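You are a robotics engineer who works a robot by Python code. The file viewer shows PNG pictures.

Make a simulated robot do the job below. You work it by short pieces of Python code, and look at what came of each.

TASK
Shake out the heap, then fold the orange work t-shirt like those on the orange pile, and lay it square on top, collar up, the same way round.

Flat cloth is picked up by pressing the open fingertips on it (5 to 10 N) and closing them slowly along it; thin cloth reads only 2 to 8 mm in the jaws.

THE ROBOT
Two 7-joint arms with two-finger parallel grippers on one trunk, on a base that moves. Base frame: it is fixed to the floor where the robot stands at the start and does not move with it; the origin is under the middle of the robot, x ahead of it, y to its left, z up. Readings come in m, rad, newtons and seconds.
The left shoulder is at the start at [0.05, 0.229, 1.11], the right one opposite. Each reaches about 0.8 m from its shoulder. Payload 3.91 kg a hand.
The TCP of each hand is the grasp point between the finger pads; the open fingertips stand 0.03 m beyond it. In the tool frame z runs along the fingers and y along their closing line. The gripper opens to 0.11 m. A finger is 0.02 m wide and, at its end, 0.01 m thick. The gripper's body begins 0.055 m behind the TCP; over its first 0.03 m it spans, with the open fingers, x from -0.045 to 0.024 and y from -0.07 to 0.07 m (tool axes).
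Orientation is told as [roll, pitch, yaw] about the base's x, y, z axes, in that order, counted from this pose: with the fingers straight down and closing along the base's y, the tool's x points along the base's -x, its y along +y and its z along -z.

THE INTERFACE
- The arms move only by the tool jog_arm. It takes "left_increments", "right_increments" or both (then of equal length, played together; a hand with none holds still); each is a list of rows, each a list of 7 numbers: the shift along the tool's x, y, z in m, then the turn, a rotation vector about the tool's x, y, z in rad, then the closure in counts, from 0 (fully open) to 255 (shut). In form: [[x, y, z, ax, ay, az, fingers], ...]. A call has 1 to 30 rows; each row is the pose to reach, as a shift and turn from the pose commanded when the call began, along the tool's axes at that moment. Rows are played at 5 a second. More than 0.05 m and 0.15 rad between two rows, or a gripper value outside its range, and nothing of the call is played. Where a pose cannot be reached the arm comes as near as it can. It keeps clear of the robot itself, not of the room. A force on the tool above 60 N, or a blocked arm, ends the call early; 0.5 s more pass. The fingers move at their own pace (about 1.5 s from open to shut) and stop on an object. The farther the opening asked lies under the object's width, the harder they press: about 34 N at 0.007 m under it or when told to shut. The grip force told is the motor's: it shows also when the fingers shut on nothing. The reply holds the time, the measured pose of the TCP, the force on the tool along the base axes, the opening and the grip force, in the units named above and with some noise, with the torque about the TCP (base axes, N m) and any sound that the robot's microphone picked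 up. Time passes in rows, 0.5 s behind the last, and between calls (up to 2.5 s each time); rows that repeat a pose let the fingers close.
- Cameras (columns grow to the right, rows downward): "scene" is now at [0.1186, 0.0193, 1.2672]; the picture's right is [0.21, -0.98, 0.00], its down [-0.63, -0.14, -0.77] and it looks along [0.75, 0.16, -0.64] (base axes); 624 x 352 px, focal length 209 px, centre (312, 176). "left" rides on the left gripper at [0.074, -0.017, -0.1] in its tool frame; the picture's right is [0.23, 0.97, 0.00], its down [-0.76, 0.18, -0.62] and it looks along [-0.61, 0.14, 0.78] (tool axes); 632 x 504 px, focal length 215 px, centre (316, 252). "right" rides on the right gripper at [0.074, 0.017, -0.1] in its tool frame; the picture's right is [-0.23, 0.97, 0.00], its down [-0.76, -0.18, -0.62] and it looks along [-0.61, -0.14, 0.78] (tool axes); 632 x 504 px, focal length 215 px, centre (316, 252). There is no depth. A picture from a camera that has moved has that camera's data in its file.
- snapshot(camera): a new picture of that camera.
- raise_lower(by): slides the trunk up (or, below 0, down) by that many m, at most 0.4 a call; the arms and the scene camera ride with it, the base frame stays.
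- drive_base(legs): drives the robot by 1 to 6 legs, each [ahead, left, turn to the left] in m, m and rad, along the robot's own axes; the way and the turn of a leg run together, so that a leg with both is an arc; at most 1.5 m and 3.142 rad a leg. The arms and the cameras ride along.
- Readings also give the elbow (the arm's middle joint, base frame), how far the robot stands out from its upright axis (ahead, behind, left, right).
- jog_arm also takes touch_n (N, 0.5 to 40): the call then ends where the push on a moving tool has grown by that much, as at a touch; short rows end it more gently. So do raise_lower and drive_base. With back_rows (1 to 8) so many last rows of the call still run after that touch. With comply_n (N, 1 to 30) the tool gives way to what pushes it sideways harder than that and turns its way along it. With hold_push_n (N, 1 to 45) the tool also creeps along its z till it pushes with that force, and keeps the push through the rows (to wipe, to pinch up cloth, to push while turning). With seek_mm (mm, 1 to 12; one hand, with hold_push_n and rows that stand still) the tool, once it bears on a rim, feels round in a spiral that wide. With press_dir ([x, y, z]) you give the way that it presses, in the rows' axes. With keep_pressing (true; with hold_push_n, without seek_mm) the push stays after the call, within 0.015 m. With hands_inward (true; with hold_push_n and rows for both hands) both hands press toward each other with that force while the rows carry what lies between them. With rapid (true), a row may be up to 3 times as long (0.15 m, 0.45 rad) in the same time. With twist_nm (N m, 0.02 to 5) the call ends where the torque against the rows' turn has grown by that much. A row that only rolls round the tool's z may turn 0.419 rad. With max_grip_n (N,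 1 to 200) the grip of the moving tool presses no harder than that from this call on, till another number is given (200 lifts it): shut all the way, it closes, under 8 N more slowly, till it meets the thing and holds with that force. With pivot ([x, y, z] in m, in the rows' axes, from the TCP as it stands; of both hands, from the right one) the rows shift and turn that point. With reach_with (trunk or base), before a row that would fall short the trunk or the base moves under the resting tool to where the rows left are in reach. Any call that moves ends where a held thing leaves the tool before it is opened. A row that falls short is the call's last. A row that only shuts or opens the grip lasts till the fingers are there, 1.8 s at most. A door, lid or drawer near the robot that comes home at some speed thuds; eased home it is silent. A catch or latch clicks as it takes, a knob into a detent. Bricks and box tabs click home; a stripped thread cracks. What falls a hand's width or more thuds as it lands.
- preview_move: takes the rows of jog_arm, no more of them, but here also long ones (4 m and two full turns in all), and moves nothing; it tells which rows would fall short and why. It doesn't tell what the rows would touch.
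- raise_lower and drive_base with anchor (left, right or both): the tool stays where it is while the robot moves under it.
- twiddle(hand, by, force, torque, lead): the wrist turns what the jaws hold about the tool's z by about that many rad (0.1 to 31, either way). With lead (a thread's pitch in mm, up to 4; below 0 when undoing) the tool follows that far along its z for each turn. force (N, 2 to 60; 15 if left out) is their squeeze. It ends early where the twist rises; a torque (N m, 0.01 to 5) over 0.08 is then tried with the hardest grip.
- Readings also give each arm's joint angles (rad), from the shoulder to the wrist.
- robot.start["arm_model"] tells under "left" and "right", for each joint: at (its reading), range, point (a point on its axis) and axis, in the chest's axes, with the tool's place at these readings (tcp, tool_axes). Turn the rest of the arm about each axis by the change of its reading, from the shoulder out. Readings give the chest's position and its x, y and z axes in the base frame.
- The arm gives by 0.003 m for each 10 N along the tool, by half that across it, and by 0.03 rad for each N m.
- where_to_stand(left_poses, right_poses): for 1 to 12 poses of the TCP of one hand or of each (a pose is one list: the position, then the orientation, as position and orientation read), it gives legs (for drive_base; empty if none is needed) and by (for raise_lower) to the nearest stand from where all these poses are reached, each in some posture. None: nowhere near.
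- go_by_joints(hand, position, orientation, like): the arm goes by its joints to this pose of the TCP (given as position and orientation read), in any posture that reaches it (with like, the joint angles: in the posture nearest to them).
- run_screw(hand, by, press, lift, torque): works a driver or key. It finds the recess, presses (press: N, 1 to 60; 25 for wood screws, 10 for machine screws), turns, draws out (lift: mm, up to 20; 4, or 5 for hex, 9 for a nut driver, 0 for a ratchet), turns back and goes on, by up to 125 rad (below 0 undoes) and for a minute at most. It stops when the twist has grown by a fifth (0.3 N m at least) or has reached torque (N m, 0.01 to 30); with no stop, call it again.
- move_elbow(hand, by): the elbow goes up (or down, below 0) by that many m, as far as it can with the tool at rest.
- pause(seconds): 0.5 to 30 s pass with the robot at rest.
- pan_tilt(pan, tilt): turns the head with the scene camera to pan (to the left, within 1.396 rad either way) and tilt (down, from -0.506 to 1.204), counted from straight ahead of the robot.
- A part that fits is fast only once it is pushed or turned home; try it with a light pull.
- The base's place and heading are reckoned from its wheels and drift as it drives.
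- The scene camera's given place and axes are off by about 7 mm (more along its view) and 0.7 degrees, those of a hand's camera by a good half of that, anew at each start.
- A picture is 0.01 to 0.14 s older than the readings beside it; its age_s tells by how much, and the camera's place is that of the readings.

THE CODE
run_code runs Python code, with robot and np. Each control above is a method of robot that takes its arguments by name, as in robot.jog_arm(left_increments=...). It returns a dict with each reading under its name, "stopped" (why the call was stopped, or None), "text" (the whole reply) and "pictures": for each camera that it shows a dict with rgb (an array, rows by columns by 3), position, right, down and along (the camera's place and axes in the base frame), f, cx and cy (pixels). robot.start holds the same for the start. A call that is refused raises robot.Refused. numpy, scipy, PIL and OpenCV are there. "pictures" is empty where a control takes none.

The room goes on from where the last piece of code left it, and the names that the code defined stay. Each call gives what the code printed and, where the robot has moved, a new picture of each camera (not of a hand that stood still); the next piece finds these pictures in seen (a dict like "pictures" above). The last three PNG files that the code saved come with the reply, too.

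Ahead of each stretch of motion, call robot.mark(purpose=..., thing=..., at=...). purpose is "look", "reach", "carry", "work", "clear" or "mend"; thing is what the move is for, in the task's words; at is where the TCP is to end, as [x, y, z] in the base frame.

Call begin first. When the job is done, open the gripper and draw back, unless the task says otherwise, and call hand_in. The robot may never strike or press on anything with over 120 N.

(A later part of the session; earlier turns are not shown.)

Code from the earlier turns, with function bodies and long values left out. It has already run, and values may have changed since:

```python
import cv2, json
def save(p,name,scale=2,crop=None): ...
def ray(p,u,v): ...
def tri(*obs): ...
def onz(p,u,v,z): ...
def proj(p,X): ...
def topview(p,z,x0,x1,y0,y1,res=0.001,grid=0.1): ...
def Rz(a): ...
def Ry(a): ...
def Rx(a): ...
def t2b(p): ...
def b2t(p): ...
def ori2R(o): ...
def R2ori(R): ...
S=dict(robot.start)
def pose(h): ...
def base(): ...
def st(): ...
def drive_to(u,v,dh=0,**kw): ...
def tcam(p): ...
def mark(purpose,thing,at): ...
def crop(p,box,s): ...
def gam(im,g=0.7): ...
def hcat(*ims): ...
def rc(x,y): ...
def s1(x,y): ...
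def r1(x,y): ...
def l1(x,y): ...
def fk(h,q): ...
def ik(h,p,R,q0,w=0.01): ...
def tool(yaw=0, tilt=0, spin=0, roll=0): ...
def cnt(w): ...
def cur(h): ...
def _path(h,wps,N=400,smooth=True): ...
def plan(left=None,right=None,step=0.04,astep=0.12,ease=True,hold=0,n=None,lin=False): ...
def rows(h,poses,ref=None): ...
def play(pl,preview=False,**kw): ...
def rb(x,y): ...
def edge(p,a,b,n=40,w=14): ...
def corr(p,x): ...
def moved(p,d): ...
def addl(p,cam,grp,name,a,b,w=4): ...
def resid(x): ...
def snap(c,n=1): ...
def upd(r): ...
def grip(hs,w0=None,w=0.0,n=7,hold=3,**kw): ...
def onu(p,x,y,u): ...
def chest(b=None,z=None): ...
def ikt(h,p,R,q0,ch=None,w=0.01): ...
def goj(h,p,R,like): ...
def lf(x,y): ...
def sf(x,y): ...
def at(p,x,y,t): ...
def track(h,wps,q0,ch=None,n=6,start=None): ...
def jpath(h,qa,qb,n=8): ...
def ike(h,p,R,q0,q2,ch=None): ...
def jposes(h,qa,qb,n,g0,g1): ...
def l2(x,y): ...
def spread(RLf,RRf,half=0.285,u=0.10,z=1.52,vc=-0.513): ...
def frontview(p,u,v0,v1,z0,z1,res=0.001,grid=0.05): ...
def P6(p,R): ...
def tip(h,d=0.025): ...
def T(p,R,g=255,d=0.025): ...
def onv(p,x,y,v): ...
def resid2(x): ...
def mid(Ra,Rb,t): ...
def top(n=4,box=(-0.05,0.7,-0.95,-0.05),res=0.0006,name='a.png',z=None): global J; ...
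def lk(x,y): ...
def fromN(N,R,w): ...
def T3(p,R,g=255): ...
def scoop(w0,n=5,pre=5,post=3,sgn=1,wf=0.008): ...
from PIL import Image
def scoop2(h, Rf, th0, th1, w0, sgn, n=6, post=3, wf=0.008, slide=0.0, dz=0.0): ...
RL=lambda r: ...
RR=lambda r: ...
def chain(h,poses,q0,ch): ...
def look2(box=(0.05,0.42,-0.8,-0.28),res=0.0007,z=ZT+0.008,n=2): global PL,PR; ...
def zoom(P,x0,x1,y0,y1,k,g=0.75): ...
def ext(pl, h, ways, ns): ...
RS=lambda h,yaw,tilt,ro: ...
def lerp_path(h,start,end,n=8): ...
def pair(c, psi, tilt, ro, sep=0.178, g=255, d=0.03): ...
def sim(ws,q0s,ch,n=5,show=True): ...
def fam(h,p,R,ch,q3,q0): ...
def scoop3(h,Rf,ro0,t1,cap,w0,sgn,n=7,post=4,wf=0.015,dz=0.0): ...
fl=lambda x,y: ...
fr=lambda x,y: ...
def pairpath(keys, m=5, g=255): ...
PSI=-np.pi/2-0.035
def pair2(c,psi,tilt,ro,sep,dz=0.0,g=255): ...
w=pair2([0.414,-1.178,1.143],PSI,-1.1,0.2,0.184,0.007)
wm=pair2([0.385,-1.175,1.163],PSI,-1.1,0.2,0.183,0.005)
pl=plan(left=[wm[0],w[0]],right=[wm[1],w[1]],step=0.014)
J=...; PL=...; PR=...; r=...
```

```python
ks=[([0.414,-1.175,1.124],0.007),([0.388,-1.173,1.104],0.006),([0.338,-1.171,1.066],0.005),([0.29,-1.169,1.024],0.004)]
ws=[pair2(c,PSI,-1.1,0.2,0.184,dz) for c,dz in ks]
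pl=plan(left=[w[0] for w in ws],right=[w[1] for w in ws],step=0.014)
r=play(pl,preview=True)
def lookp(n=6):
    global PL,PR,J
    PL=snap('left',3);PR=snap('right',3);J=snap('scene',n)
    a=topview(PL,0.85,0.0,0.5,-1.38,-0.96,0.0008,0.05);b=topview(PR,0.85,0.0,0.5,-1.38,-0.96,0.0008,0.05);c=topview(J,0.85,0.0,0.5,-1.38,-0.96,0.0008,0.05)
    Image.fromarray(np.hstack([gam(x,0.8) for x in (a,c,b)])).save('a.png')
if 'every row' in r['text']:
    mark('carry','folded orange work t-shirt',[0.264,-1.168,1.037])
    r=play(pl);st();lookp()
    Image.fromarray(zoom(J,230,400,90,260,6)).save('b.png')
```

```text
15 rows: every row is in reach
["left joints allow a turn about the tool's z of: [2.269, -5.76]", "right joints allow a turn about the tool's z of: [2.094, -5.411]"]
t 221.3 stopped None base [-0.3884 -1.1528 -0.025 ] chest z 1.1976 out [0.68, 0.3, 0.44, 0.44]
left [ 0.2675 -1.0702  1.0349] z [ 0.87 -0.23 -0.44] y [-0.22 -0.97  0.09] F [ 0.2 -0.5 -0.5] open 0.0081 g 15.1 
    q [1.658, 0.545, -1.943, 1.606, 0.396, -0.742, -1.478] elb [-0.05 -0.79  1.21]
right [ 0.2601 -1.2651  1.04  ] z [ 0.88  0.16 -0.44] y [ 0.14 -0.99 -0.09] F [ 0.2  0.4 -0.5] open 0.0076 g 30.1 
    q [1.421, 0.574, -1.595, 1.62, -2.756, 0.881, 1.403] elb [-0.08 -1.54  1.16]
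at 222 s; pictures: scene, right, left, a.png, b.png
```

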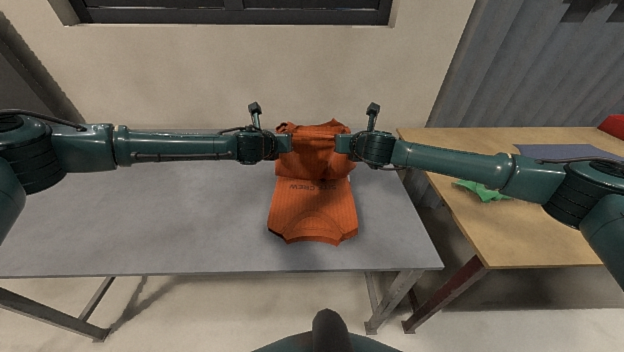

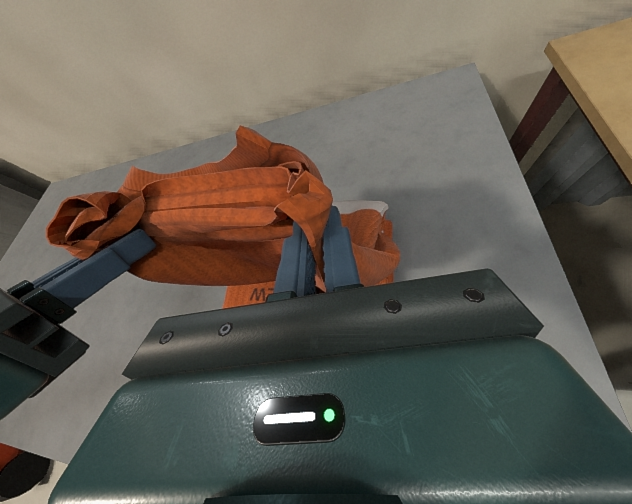

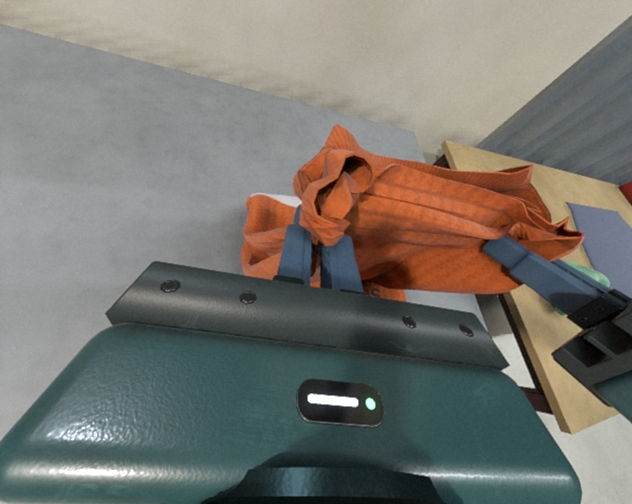

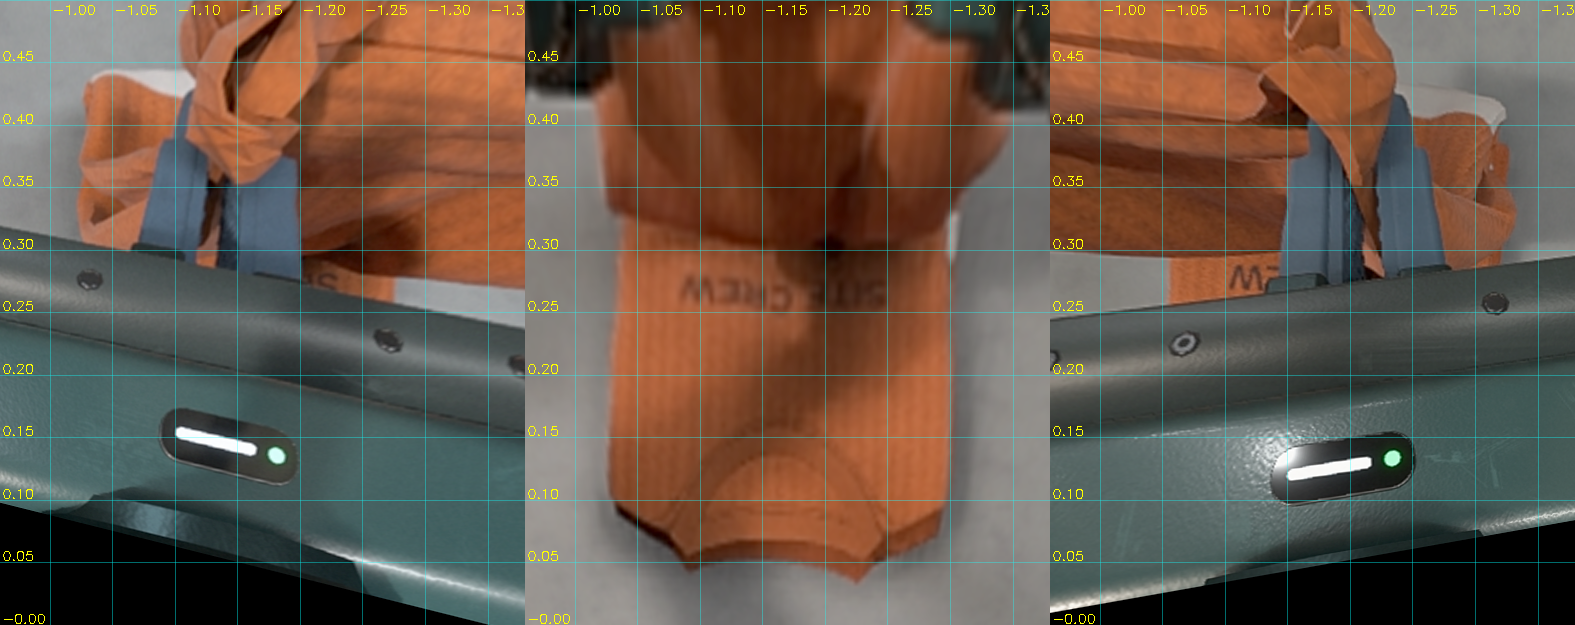

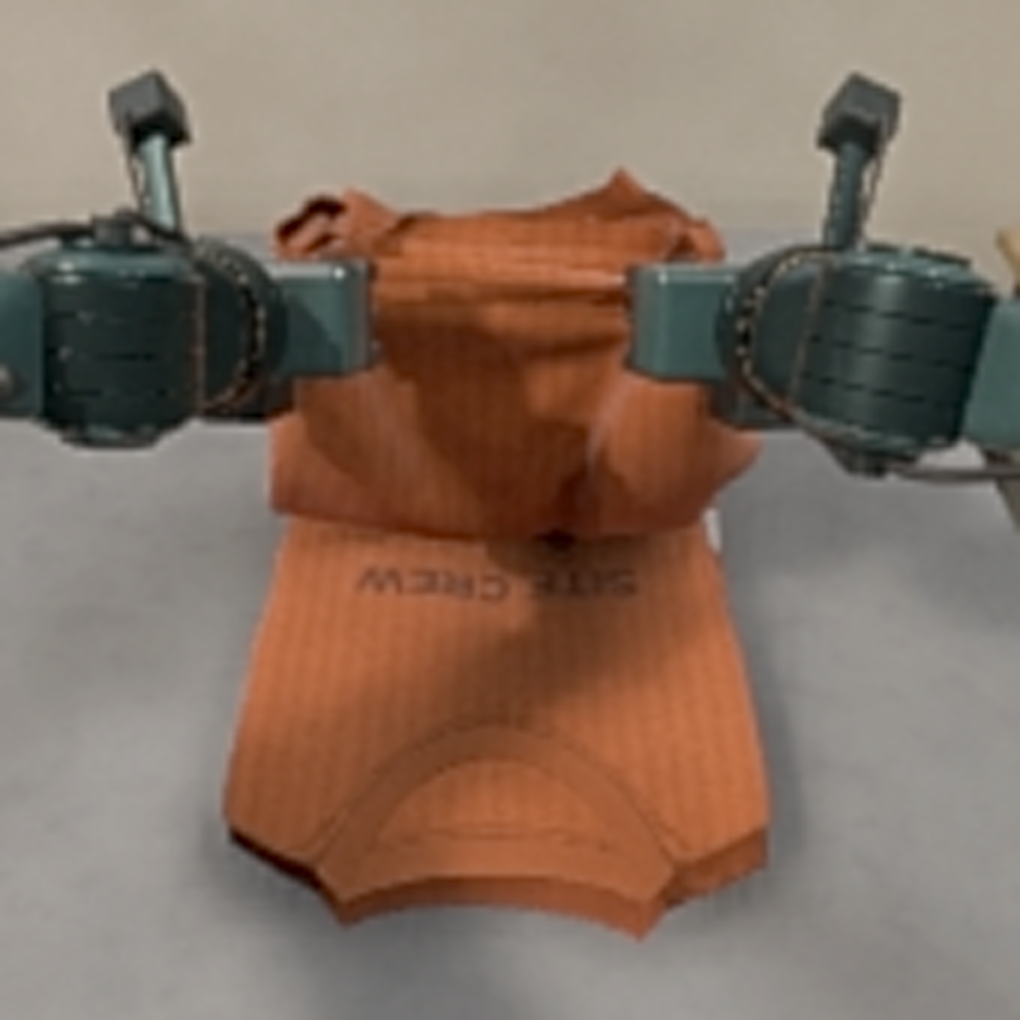

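```python
PL=snap('left',6);PR=snap('right',6)
Image.fromarray(np.hstack([zoom(PL,230,310,180,290,9,0.8),zoom(PR,335,415,180,290,9,0.8)])).save('a.png')
print(PL['position'],PR['position'])
for z in (0.85,0.87,0.89):
    print(z,onz(PL,252,193,z).round(3),onz(PR,386,204,z).round(3))
```

```text
[ 0.2177 -1.0291  1.1422] [ 0.2098 -1.3039  1.1484]
0.85 [ 0.443 -1.035  0.85 ] [ 0.415 -1.321  0.85 ]
0.87 [ 0.427 -1.035  0.87 ] [ 0.401 -1.32   0.87 ]
0.89 [ 0.412 -1.034  0.89 ] [ 0.388 -1.319  0.89 ]
at 222 s; pictures: a.png
```

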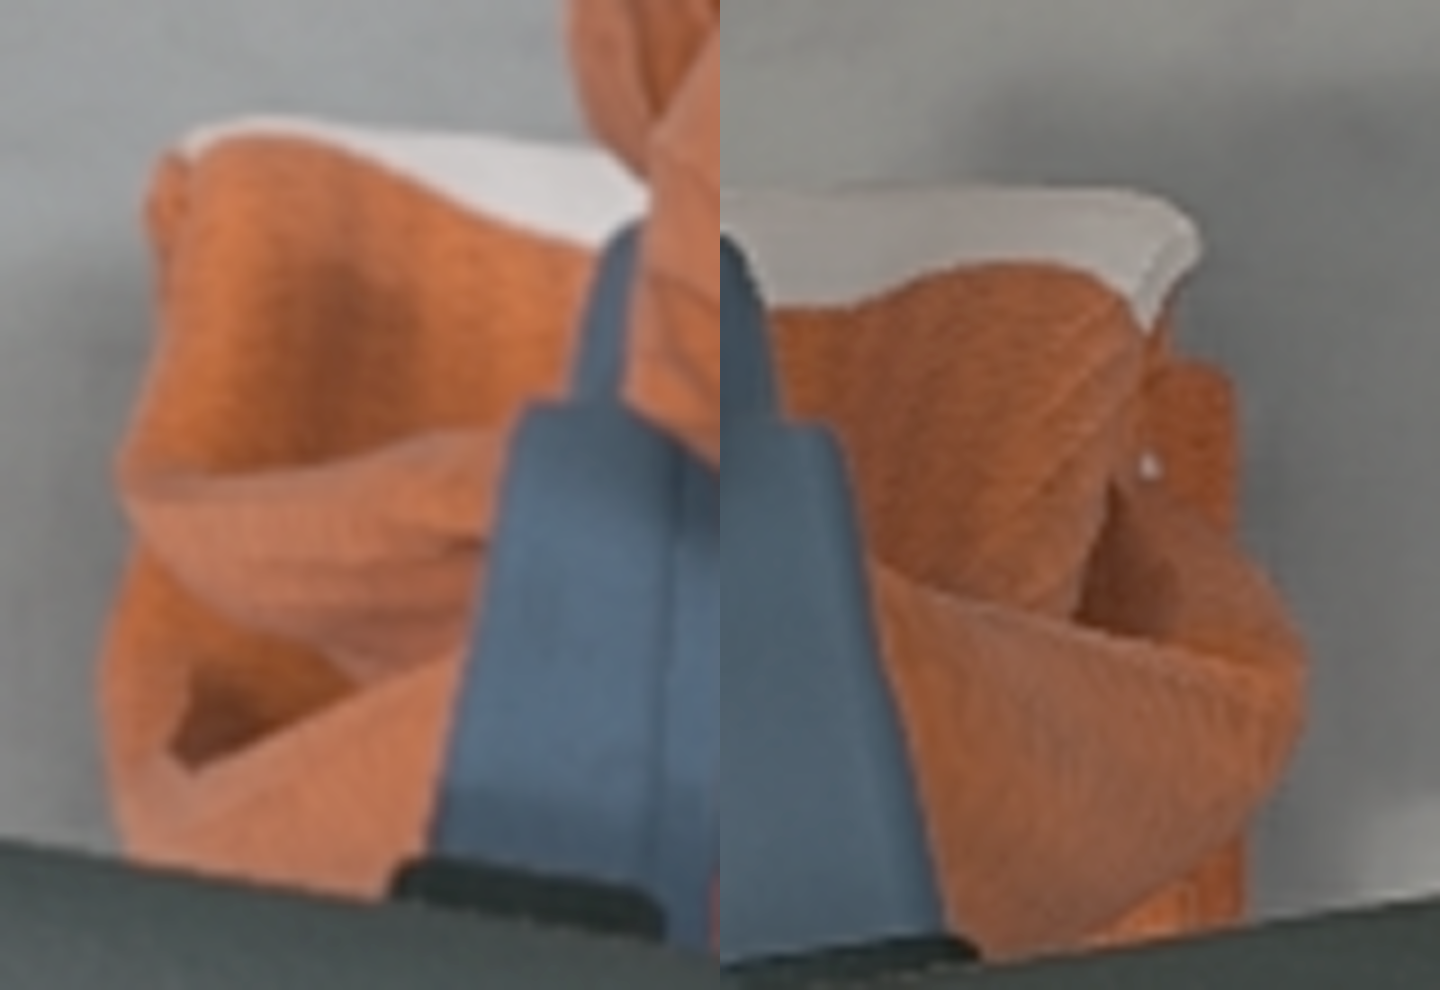

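```python
for cz in (1.04,1.0):
    ch=chest(base(),cz)
    ws=[(cur('left'),cur('right')),(cur('left'),cur('right')),pair2([0.2,-1.166,0.94],PSI,-1.12,0.2,0.184),pair2([0.135,-1.162,0.88],PSI,-1.15,0.2,0.184),pair2([0.09,-1.162,0.885],PSI,-1.15,0.2,0.27)]
    print(cz);sim(ws,{h:S[h+'_joint angles'] for h in('left','right')},ch)
mark('carry','folded orange work t-shirt',[0.264,-1.168,1.037])
r=upd(robot.raise_lower(by=-0.19,anchor='both'));print(r['stopped']);st()
```

```text
1.04
left 1 [ 1.95  0.56 -1.86  1.6   0.89 -0.8  -1.83] 0.0 0.0 elb [-0.07 -0.78  1.14] wr [ 0.1  -1.03  1.12]
left 2 [ 1.82  0.7  -1.88  2.02  0.5  -1.01 -1.49] 0.0 0.0 elb [-0.09 -0.75  1.1 ] wr [ 0.01 -1.02  1.03]
left 3 [ 1.67  0.75 -1.95  2.25  0.19 -1.19 -1.32] 0.0 0.0 elb [-0.09 -0.73  1.06] wr [-0.06 -1.02  0.97]
left 4 [ 1.69  0.95 -1.99  2.44  0.14 -1.2  -1.35] 0.0 0.0 elb [-0.13 -0.69  1.05] wr [-0.1  -0.98  0.97]
right 1 [ 1.69  0.57 -1.47  1.6  -2.36  1.02  1.14] 0.0 0.0 elb [-0.08 -1.54  1.08] wr [ 0.09 -1.3   1.12]
right 2 [ 1.52  0.71 -1.54  2.03 -2.68  1.16  1.43] 0.0 0.0 elb [-0.1  -1.58  1.03] wr [ 0.   -1.29  1.03]
right 3 [ 2.12  0.43 -2.41  2.24 -2.84  1.14  2.31] 0.0025 0.031 elb [-0.09 -1.51  1.18] wr [-0.07 -1.29  0.97]
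right 4 [ 1.84  0.86 -2.08  2.44 -2.84  1.24  1.86] 0.0064 0.069 elb [-0.14 -1.61  1.09] wr [-0.11 -1.33  0.97]
1.0
left 1 [ 1.99  0.55 -1.79  1.55  1.   -0.85 -1.95] 0.0 0.0 elb [-0.08 -0.79  1.11] wr [ 0.1  -1.03  1.12]
left 2 [ 1.88  0.71 -1.82  2.02  0.63 -1.03 -1.58] 0.0 0.0 elb [-0.09 -0.74  1.07] wr [ 0.01 -1.02  1.03]
left 3 [ 1.75  0.77 -1.88  2.27  0.33 -1.2  -1.39] 0.0 0.0 elb [-0.09 -0.73  1.04] wr [-0.06 -1.02  0.97]
left 4 [ 1.78  0.97 -1.91  2.47  0.31 -1.2  -1.42] 0.0 0.0 elb [-0.14 -0.68  1.03] wr [-0.1  -0.98  0.97]
right 1 [ 1.75  0.54 -1.43  1.56 -2.28  1.07  1.06] 0.0 0.0 elb [-0.08 -1.53  1.05] wr [ 0.09 -1.3   1.12]
right 2 [ 1.6   0.71 -1.49  2.02 -2.56  1.19  1.37] 0.0 0.0 elb [-0.1  -1.58  1.01] wr [ 0.   -1.29  1.03]
right 3 [ 1.45  0.76 -1.57  2.27 -2.83  1.32  1.55] 0.0 0.0 elb [-0.11 -1.59  0.97] wr [-0.07 -1.29  0.97]
right 4 [ 1.45  0.96 -1.57  2.47 -2.83  1.32  1.56] 0.0 0.0 elb [-0.16 -1.63  0.98] wr [-0.11 -1.33  0.97]
None
t 225.3 stopped None base [-0.3884 -1.1528 -0.025 ] chest z 1.0089 out [0.68, 0.3, 0.44, 0.44]
left [ 0.2677 -1.0699  1.0362] z [ 0.86 -0.23 -0.45] y [-0.21 -0.97  0.09] F [ 0.2 -0.4 -0.6] open 0.0081 g 14.4 
    q [2.061, 0.536, -1.911, 1.569, 1.018, -0.785, -1.874] elb [-0.08 -0.79  1.13]
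right [ 0.2606 -1.2653  1.041 ] z [ 0.88  0.17 -0.44] y [ 0.14 -0.99 -0.09] F [ 0.1  0.6 -0.5] open 0.0076 g 30.3 
    q [1.765, 0.555, -1.475, 1.573, -2.278, 1.042, 1.101] elb [-0.08 -1.54  1.06]
at 225 s; pictures: scene
```

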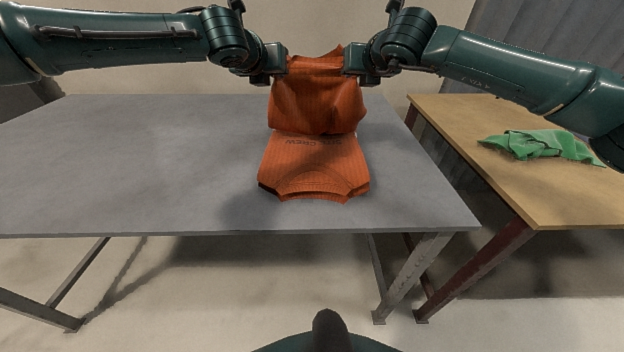

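```python
ks=[([0.232,-1.166,0.982],0.003),([0.180,-1.164,0.936],0.002),([0.150,-1.162,0.900],0.0)]
ws=[pair2(c,PSI,-1.1,0.2,0.184,dz) for c,dz in ks]
pl=plan(left=[w[0] for w in ws],right=[w[1] for w in ws],step=0.014)
r=play(pl,preview=True)
if 'every row' in r['text']:
    mark('carry','folded orange work t-shirt',[0.124,-1.161,0.913])
    r=play(pl);st();lookp()
    Image.fromarray(zoom(J,210,420,60,220,6)).save('b.png')
```

```text
16 rows: every row is in reach
["left joints allow a turn about the tool's z of: [2.269, -5.934]", "right joints allow a turn about the tool's z of: [1.92, -5.411]"]
t 229.3 stopped None base [-0.3884 -1.1528 -0.025 ] chest z 1.009 out [0.54, 0.3, 0.49, 0.48]
left [ 0.1287 -1.0638  0.9118] z [ 0.87 -0.23 -0.44] y [-0.21 -0.97  0.09] F [ 0.7 -0.7 -0.3] open 0.0081 g 14.3 
    q [1.894, 0.738, -1.976, 2.208, 0.463, -1.091, -1.368] elb [-0.1  -0.74  1.08]
right [ 0.1198 -1.2595  0.912 ] z [ 0.88  0.17 -0.44] y [ 0.14 -0.99 -0.08] F [0.3 1.1 0.1] open 0.0076 g 30.3 
    q [1.536, 0.749, -1.58, 2.213, -2.707, 1.285, 1.531] elb [-0.11 -1.59  1.  ]
at 230 s; pictures: scene, right, left, a.png, b.png
```

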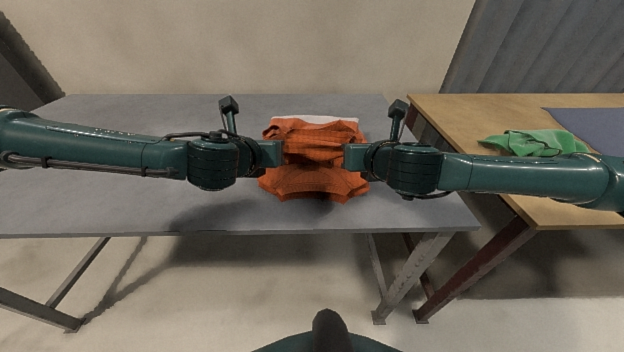

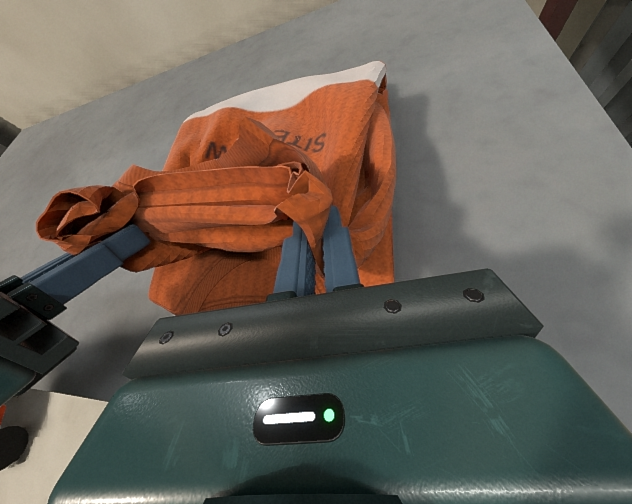

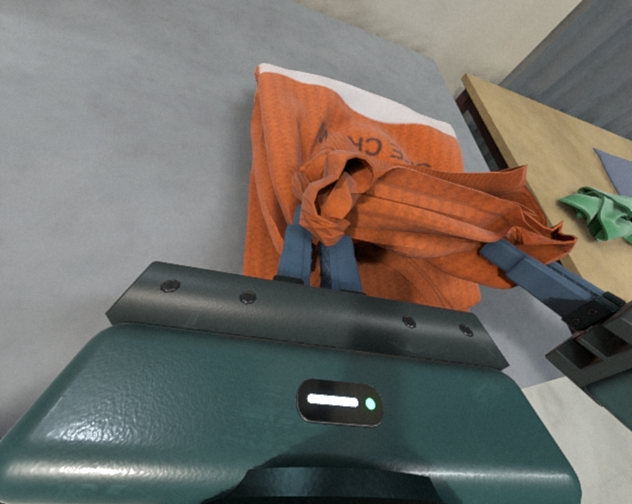

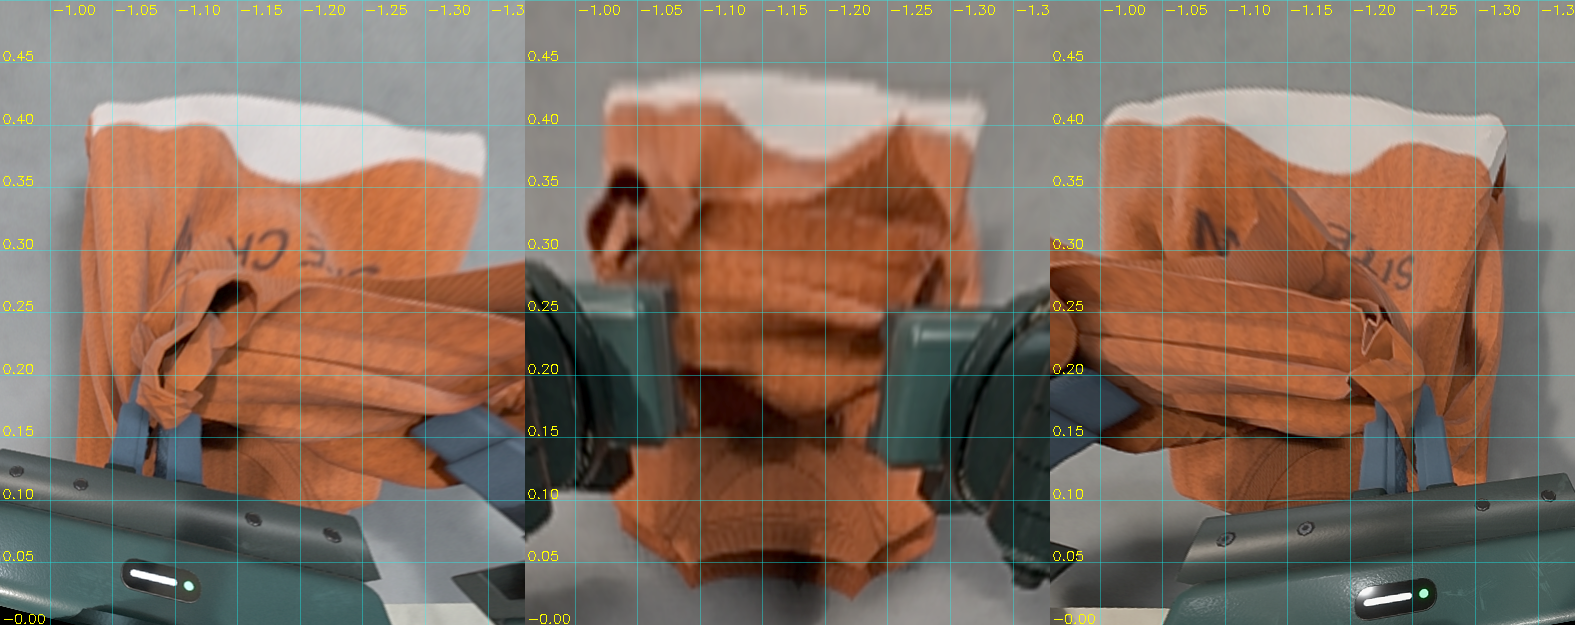

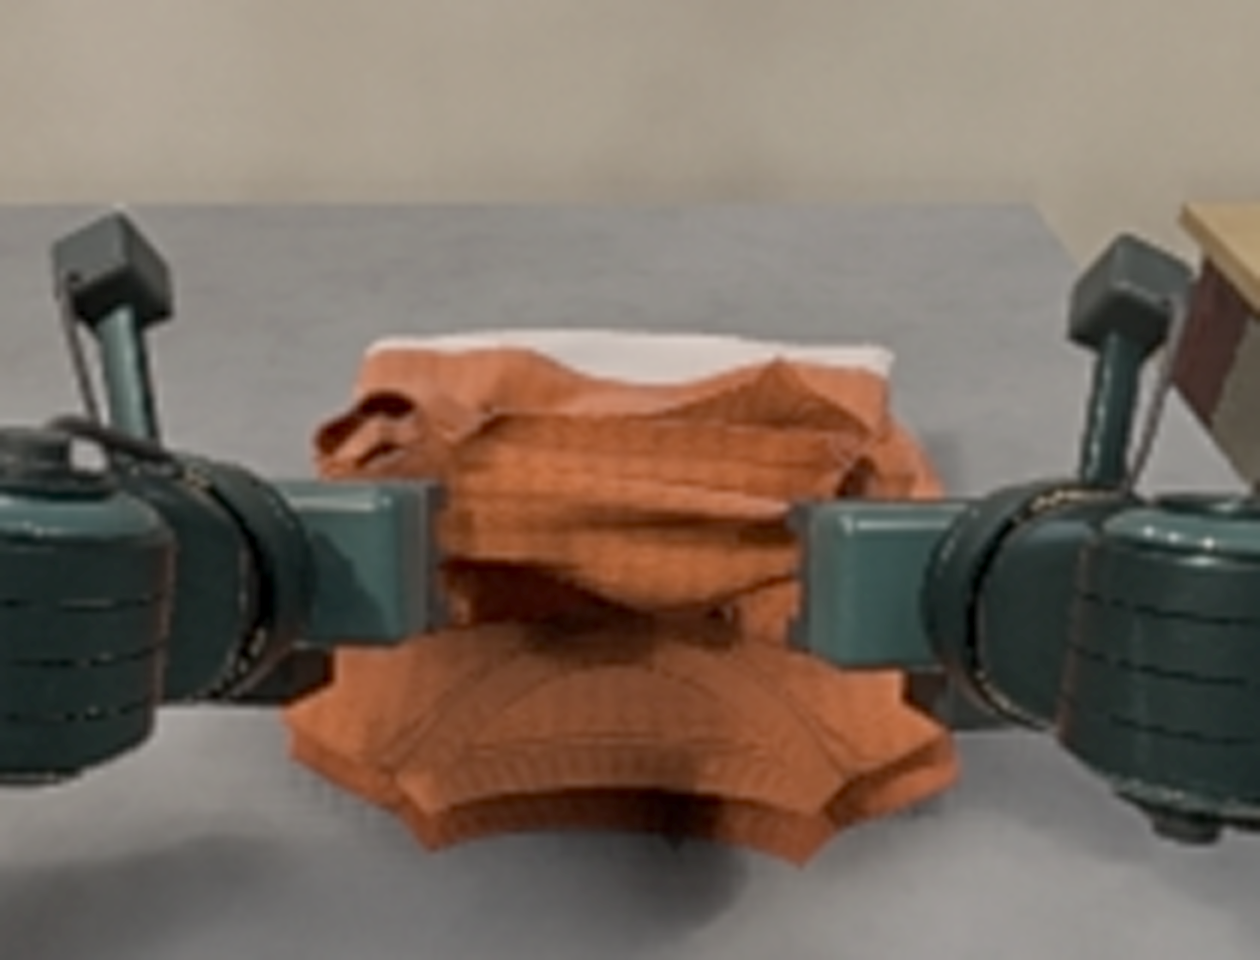

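```python
PL=snap('left',6);PR=snap('right',6)
Image.fromarray(zoom(PL,230,510,50,320,4,0.8)).save('a.png')
Image.fromarray(zoom(PR,130,410,50,320,4,0.8)).save('b.png')
print(PL['position'],PR['position'])
for n_,a,b in (('far L',(259,66),(185,120)),('far R',(453,127),(384,64))):
    print(n_,tri((PL,*a),(PR,*b)))
```

```text
[ 0.0786 -1.0225  1.0189] [ 0.0691 -1.2975  1.0207]
far L (array([ 0.3749, -1.032 ,  0.8666]), [0.000425785781296785, 0.0004257857812966647])
far R (array([ 0.3593, -1.3207,  0.8674]), [0.0019376882295432112, 0.0019376882295433129])
at 230 s; pictures: a.png, b.png
```

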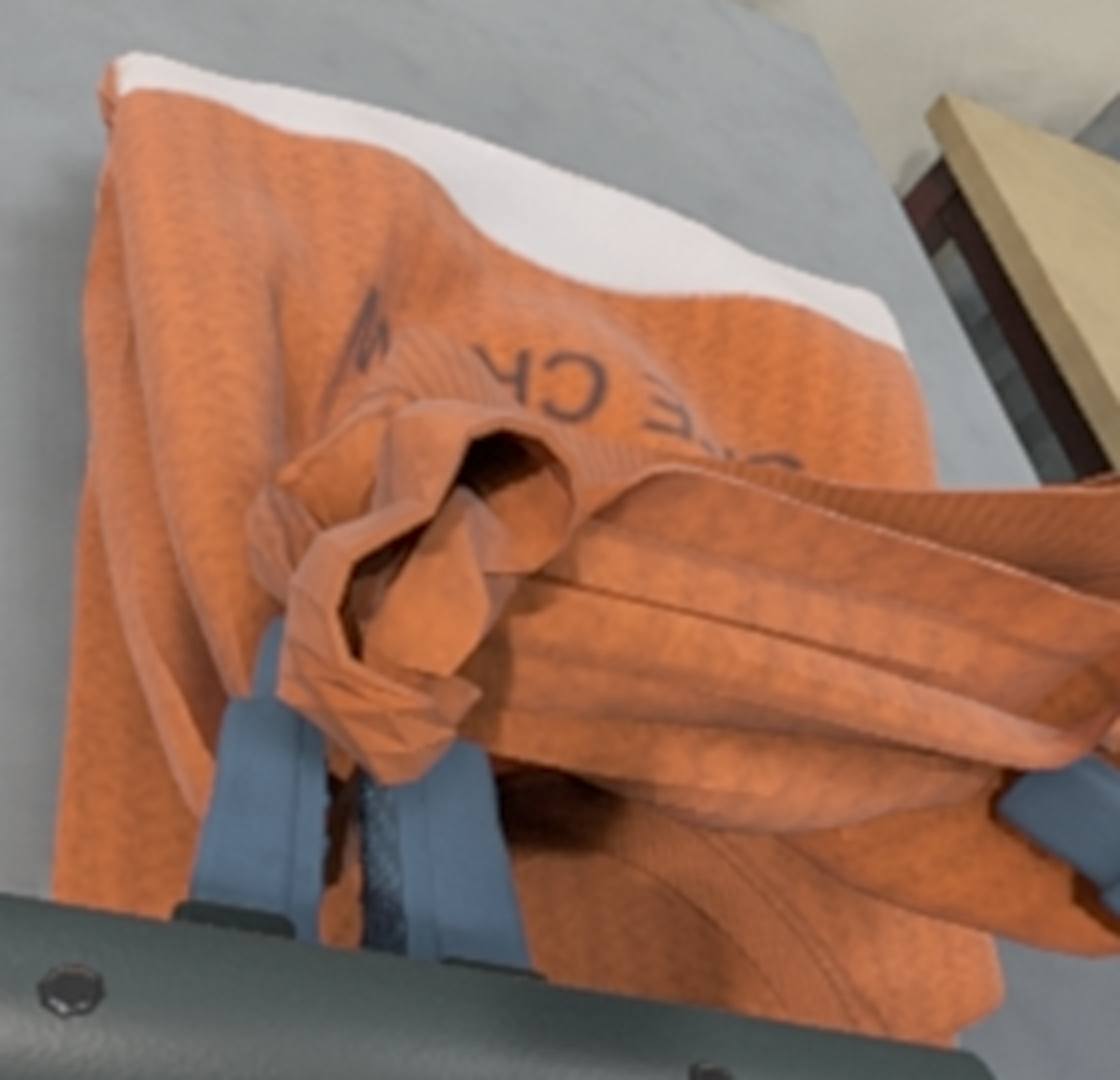

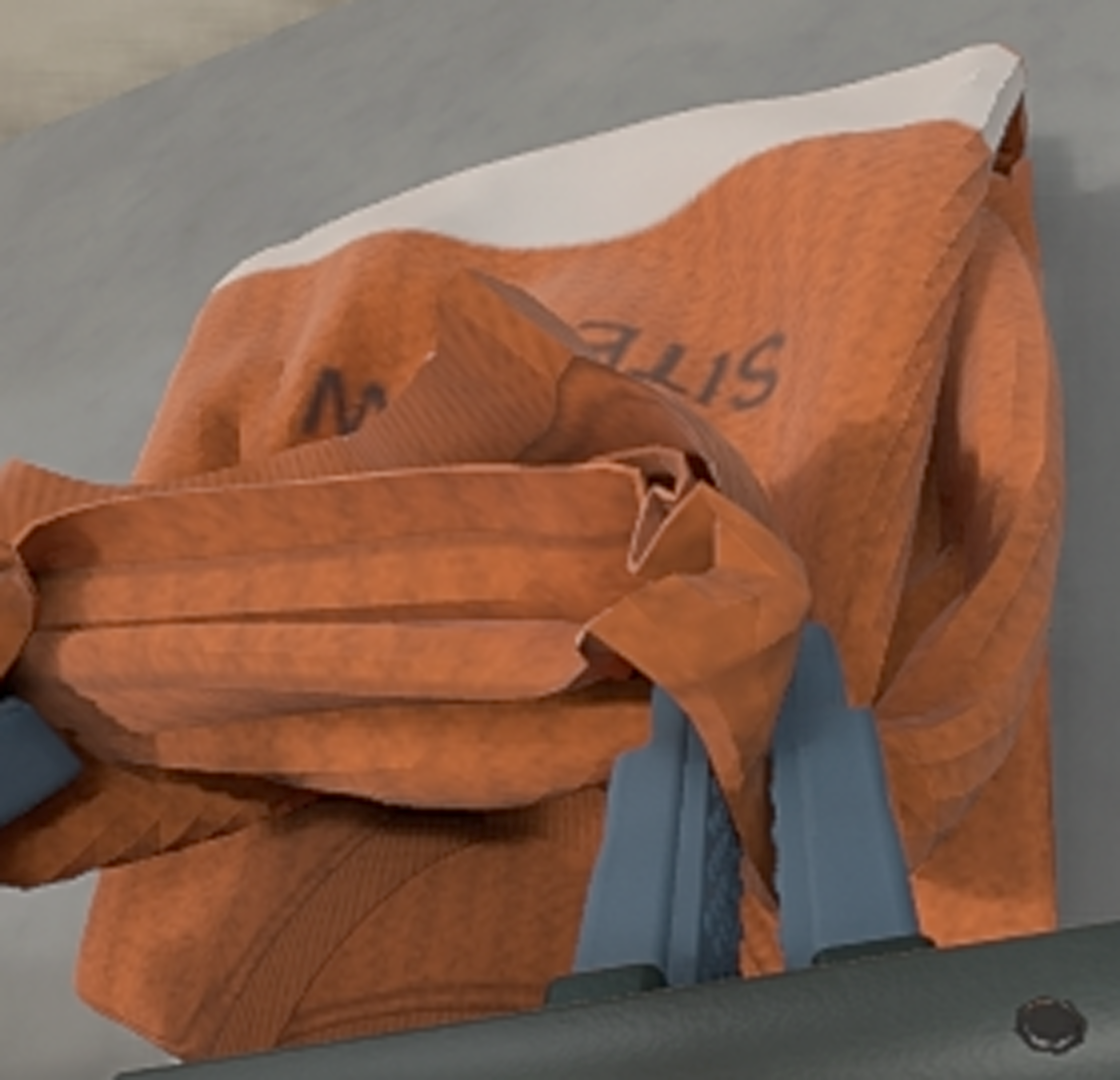

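```python
def overlay(P,x0,x1,y0,y1,k,pts,g=0.8):
    im=zoom(P,x0,x1,y0,y1,k,g).copy()
    for X,c in pts:
        x,y=(proj(P,np.array(X))-[x0,y0])*k
        cv2.circle(im,(int(x),int(y)),5,c,-1)
    return im
pts=[([0.428,-1.0253,0.838],(0,255,0)),([0.416,-1.315,0.838],(0,255,0)),([0.379,-1.027,0.845],(0,0,255)),([0.370,-1.315,0.845],(0,0,255)),([0.338,-1.026,0.845],(0,255,255)),([0.330,-1.314,0.845],(0,255,255))]
Image.fromarray(np.hstack([overlay(PL,235,305,50,150,10,pts),overlay(PR,340,410,50,150,10,pts)])).save('a.png')
print('neck R',tri((PL,526,167),(PR,247,117)),tri((PL,526,167),(PR,238,139)))
print('neck L',tri((PL,333,129),(PR,134,165)))
print(tip('left',0.03),tip('right',0.03))
```

```text
neck R (array([ 0.1885, -1.2299,  0.9483]), [0.0036643746330561337, 0.0036643746330560995]) (array([ 0.1819, -1.2219,  0.9469]), [0.0012027806772586765, 0.0012027806772588925])
neck L (array([ 0.2193, -1.0808,  0.9204]), [0.0003310562203368553, 0.00033105622033666914])
[ 0.1547 -1.0708  0.8986] [ 0.1463 -1.2546  0.8987]
at 230 s; pictures: a.png
```

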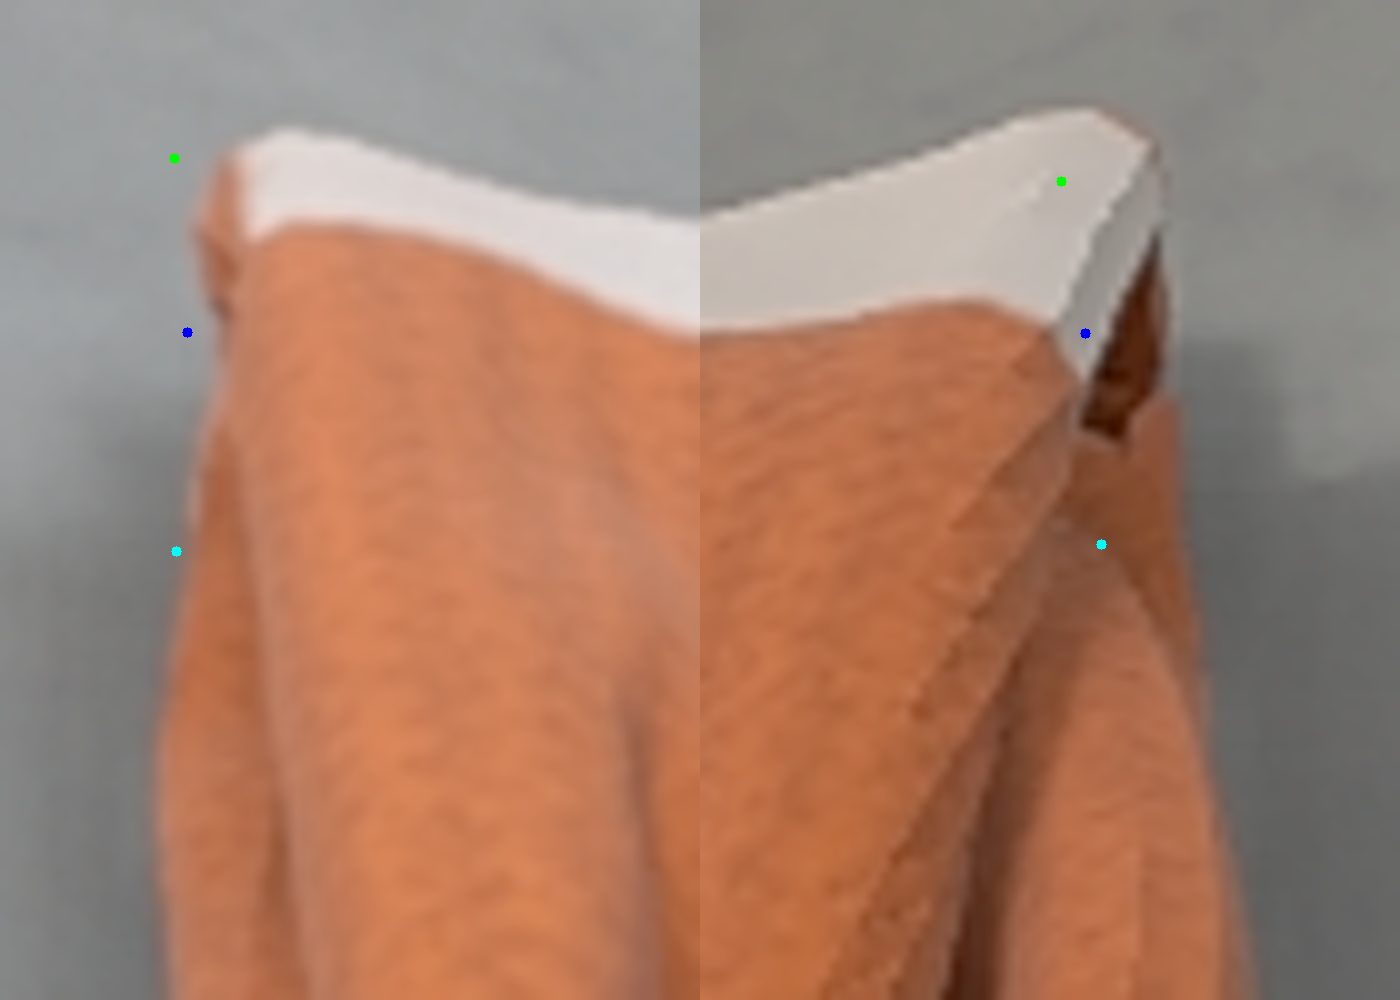

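```python
def RIN(h,toe,pit,spin,yaw0=-0.035):
    # fingers point forward turned inward by toe, pitched down by pit; spin rolls the camera side from up toward the robot
    s=1 if h=='left' else -1
    return Rz(yaw0-s*toe)@Ry(pit)@Rx(s*spin)@np.array([[0,0,1.],[0,-1,0],[1,0,0]])
for h in('left','right'):
    print(h,RIN(h,0.2,0.46,0).round(2).T.tolist(),cur(h)[1].round(2).T.tolist())
    print(h,RIN(h,1.27,0.4,np.pi/2).round(2).T.tolist())
def pair3(c,toe,pit,spin,sep,g=255,yaw0=-0.035):
    e=Rz(yaw0)@np.array([0,1.,0])
    return (T(np.array(c)+e*sep/2,RIN('left',toe,pit,spin,yaw0),g,0.03),T(np.array(c)-e*sep/2,RIN('right',toe,pit,spin,yaw0),g,0.03))
ws=[(cur('left'),cur('right')),pair3([0.148,-1.162,0.897],0.6,0.42,0.3,0.184),pair3([0.142,-1.162,0.89],1.0,0.4,0.85,0.185),pair3([0.130,-1.162,0.872],1.2,0.42,1.45,0.186),pair3([0.130,-1.162,0.875],1.2,0.42,1.45,0.30)]
for w in ws[1:]: print('flap dir',(0.955*w[0][1][:,0]-0.296*w[0][1][:,2]).round(2),(0.955*w[1][1][:,0]-0.296*w[1][1][:,2]).round(2))
sim(ws,{h:S[h+'_joint angles'] for h in('left','right')},chest());
```

```text
left [[0.43, -0.1, 0.9], [-0.23, -0.97, 0.0], [0.87, -0.21, -0.44]] [[0.45, -0.01, 0.89], [-0.21, -0.97, 0.09], [0.87, -0.23, -0.44]]
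left [[-0.96, -0.26, 0.0], [-0.1, 0.38, -0.92], [0.24, -0.89, -0.39]]
right [[0.44, 0.07, 0.9], [0.16, -0.99, 0.0], [0.88, 0.15, -0.44]] [[0.45, -0.01, 0.89], [0.14, -0.99, -0.08], [0.88, 0.17, -0.44]]
right [[-0.94, 0.33, 0.0], [0.13, 0.37, 0.92], [0.3, 0.87, -0.39]]
flap dir [-0.09 -0.29  0.95] [-0.07  0.29  0.95]
flap dir [-0.63 -0.34  0.7 ] [-0.61  0.39  0.7 ]
flap dir [-0.97 -0.1   0.23] [-0.96  0.17  0.23]
flap dir [-0.97 -0.1   0.23] [-0.96  0.17  0.23]
left 1 [ 2.04  0.89 -2.21  2.16  0.31 -0.5  -1.86] 0.0 0.0 elb [-0.14 -0.7   1.09] wr [-0.01 -0.95  0.99]
left 2 [ 2.03  0.95 -2.26  1.95 -0.07  0.12 -2.26] 0.0 0.0 elb [-0.15 -0.69  1.08] wr [ 0.04 -0.9   0.98]
left 3 [ 1.83  0.98 -2.05  1.83 -0.31  0.4  -2.78] 0.0 0.0 elb [-0.14 -0.68  1.05] wr [ 0.07 -0.88  0.96]
left 4 [ 1.83  1.1  -2.04  1.78 -0.31  0.57 -2.84] 0.0 0.0 elb [-0.17 -0.66  1.04] wr [ 0.07 -0.82  0.96]
right 1 [ 1.67  0.96 -1.76  2.18 -2.63  0.67  0.92] 0.0 0.0 elb [-0.15 -1.63  1.02] wr [-0.02 -1.36  0.99]
right 2 [ 2.08  0.91 -2.32  1.98 -2.7  -0.07  0.41] 0.0 0.0 elb [-0.16 -1.62  1.09] wr [ 0.02 -1.42  0.98]
right 3 [ 2.07  0.87 -2.39  1.86 -2.84 -0.34 -0.14] 0.0 0.0 elb [-0.16 -1.62  1.1 ] wr [ 0.05 -1.44  0.96]
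right 4 [ 2.19  0.95 -2.55  1.82 -2.84 -0.5  -0.17] 0.0001 0.0 elb [-0.18 -1.63  1.11] wr [ 0.05 -1.5   0.96]
at 230 s; pictures: none, as the robot has not moved
```

```python
def pair4(c,toe,pitL,pitR,spin,sep,g=255,yaw0=-0.035):
    return (pair3(c,toe,pitL,spin,sep,g,yaw0)[0],pair3(c,toe,pitR,spin,sep,g,yaw0)[1])
for pL,pR,sp,toe in ((0.38,0.55,1.4,1.2),(0.3,0.5,1.4,1.2),(0.45,0.45,1.25,1.1)):
    ws=[pair4([0.148,-1.162,0.897],0.6,(0.46+pL)/2,(0.46+pR)/2+0.02,0.3,0.184),pair4([0.142,-1.162,0.89],0.95,pL,pR,0.8,0.185),pair4([0.131,-1.162,0.875],toe,pL,pR,sp,0.186)]
    wo=pair4([0.131,-1.162,0.88],toe,pL,pR,sp,0.30)
    pl=plan(left=[w[0] for w in ws]+[wo[0]],right=[w[1] for w in ws]+[wo[1]],step=0.02,astep=0.09)
    print(pL,pR,sp,toe);r=play(pl,preview=True)
    for h in ('left','right'):
        q=np.array(S[h+'_joint angles'])
        for i,(p,R,g) in enumerate(pl[h]):
            q,e1,e2,el=ikt(h,p,R,q,chest(),w=0.003)
            if i%5==4 or i==len(pl[h])-1: print('  ',h,i,q.round(2),round(e1,4),el.round(2))
```

```text
0.38 0.55 1.4 1.2
29 rows: every row is in reach
   left 4 [ 1.96  0.85 -2.09  2.21  0.35 -0.78 -1.65] 0.0 [-0.12 -0.71  1.08]
   left 9 [ 2.04  0.92 -2.23  2.14  0.24 -0.4  -1.95] 0.0 [-0.14 -0.69  1.09]
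   left 14 [ 2.03  0.96 -2.26  2.03  0.02 -0.07 -2.16] 0.0 [-0.15 -0.69  1.08]
   left 19 [ 1.89  1.   -2.13  1.93 -0.17  0.18 -2.42] 0.0 [-0.15 -0.68  1.06]
   left 24 [ 1.76  1.01 -1.99  1.83 -0.3   0.4  -2.74] 0.0 [-0.15 -0.68  1.04]
   left 28 [ 1.76  1.12 -1.97  1.77 -0.3   0.57 -2.81] 0.0 [-0.18 -0.66  1.03]
   right 4 [ 1.62  0.87 -1.66  2.2  -2.59  0.95  1.15] 0.0 [-0.13 -1.61  1.02]
   right 9 [ 1.77  0.95 -1.81  2.12 -2.33  0.61  0.57] 0.0 [-0.15 -1.63  1.04]
   right 14 [ 2.    0.93 -2.11  2.03 -1.85  0.29 -0.21] 0.0 [-0.16 -1.63  1.08]
   right 19 [ 1.79  0.98 -1.89  1.94 -1.26  0.38 -1.31] 0.0 [-0.16 -1.64  1.04]
   right 24 [ 1.6   0.99 -1.67  1.86 -1.05  0.56 -2.  ] 0.0 [-0.16 -1.64  1.01]
   right 28 [ 1.55  1.12 -1.59  1.82 -0.91  0.69 -2.22] 0.0 [-0.19 -1.66  1.01]
0.3 0.5 1.4 1.2
29 rows: every row is in reach
   left 4 [ 1.94  0.85 -2.08  2.21  0.3  -0.79 -1.62] 0.0 [-0.12 -0.71  1.08]
   left 9 [ 1.98  0.94 -2.18  2.15  0.12 -0.41 -1.88] 0.0 [-0.14 -0.69  1.08]
   left 14 [ 1.87  1.02 -2.11  2.04 -0.17 -0.08 -2.06] 0.0 [-0.15 -0.67  1.05]
   left 19 [ 1.64  1.06 -1.87  1.93 -0.34  0.19 -2.36] 0.0 [-0.16 -0.67  1.02]
   left 24 [ 1.5   1.05 -1.7   1.83 -0.42  0.42 -2.71] 0.0 [-0.15 -0.67  0.99]
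   left 28 [ 1.47  1.16 -1.65  1.76 -0.38  0.6  -2.81] 0.0 [-0.18 -0.65  0.99]
   right 4 [ 1.61  0.88 -1.66  2.2  -2.62  0.95  1.16] 0.0 [-0.13 -1.61  1.02]
   right 9 [ 1.75  0.96 -1.81  2.13 -2.4   0.59  0.63] 0.0 [-0.16 -1.63  1.04]
   right 14 [ 2.06  0.91 -2.22  2.04 -2.08  0.19  0.03] 0.0 [-0.16 -1.62  1.09]
   right 19 [ 2.25  0.76 -2.55  1.95 -2.38 -0.18  0.02] 0.0 [-0.16 -1.59  1.14]
   right 24 [ 2.21  0.76 -2.55  1.86 -2.69 -0.36 -0.11] 0.0 [-0.15 -1.59  1.14]
   right 28 [ 2.2   0.91 -2.55  1.81 -2.84 -0.48 -0.09] 0.0075 [-0.18 -1.63  1.11]
0.45 0.45 1.25 1.1
26 rows: every row is in reach
   left 4 [ 1.97  0.84 -2.09  2.2   0.4  -0.76 -1.68] 0.0 [-0.12 -0.71  1.09]
   left 9 [ 2.1   0.89 -2.27  2.13  0.35 -0.37 -2.02] 0.0 [-0.14 -0.7   1.1 ]
   left 14 [ 2.15  0.89 -2.38  2.01  0.16 -0.03 -2.24] 0.0 [-0.15 -0.7   1.11]
   left 19 [ 2.06  0.92 -2.31  1.94 -0.06  0.17 -2.5 ] 0.0 [-0.14 -0.69  1.09]
   left 24 [ 2.06  1.05 -2.31  1.87 -0.18  0.38 -2.66] 0.0 [-0.17 -0.67  1.08]
   left 25 [ 2.07  1.07 -2.32  1.86 -0.18  0.41 -2.66] 0.0 [-0.18 -0.66  1.07]
   right 4 [ 1.6   0.88 -1.66  2.2  -2.65  0.94  1.17] 0.0 [-0.13 -1.61  1.01]
   right 9 [ 1.74  0.97 -1.82  2.14 -2.47  0.56  0.66] 0.0 [-0.16 -1.63  1.04]
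   right 14 [ 2.04  0.93 -2.23  2.04 -2.3   0.14  0.19] 0.0 [-0.17 -1.63  1.09]
   right 19 [ 2.15  0.85 -2.44  1.96 -2.49 -0.14  0.  ] 0.0 [-0.16 -1.61  1.11]
   right 24 [ 2.23  0.95 -2.55  1.91 -2.84 -0.33  0.09] 0.0003 [-0.19 -1.63  1.11]
   right 25 [ 2.22  0.97 -2.55  1.9  -2.84 -0.35  0.08] 0.0022 [-0.19 -1.64  1.11]
at 230 s; pictures: scene
```

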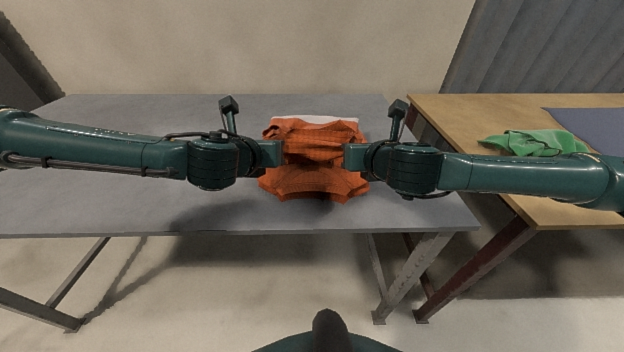

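```python
pL,pR,sp,toe=0.38,0.55,1.4,1.2
ws=[pair4([0.148,-1.162,0.897],0.6,(0.46+pL)/2,(0.46+pR)/2+0.02,0.3,0.184),pair4([0.143,-1.162,0.892],0.95,pL,pR,0.8,0.185),pair4([0.135,-1.162,0.880],toe,pL,pR,sp,0.186)]
pl=plan(left=[w[0] for w in ws],right=[w[1] for w in ws],step=0.02,astep=0.095)
mark('carry','folded orange work t-shirt',[0.125,-1.162,0.893])
r=play(pl);st()
PL=snap('left',4);PR=snap('right',4);J=snap('scene',6)
Image.fromarray(zoom(J,210,420,60,220,6)).save('b.png')
Image.fromarray(np.hstack([gam(PL['rgb'],0.8),gam(PR['rgb'],0.8)])).save('a.png')
```

```text
["left joints allow a turn about the tool's z of: [0.698, -6.283]", "right joints allow a turn about the tool's z of: [6.109, -1.047]"]
t 235.3 stopped None base [-0.3884 -1.1528 -0.025 ] chest z 1.0074 out [0.54, 0.3, 0.55, 0.54]
left [ 0.1283 -1.0426  0.8911] z [ 0.31 -0.88 -0.37] y [-0.28  0.28 -0.92] F [ 0.1 -1.1 -0.2] open 0.0079 g 13.5 
    q [1.738, 1.007, -1.934, 1.815, -0.358, 0.428, -2.705] elb [-0.15 -0.68  1.03]
right [ 0.1216 -1.2783  0.8958] z [ 0.34  0.78 -0.52] y [0.37 0.4  0.84] F [-0.4  0.8 -0.6] open 0.0072 g 28.6 
    q [1.614, 0.981, -1.667, 1.836, -1.026, 0.578, -2.032] elb [-0.16 -1.64  1.01]
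at 235 s; pictures: scene, right, left, b.png, a.png
```

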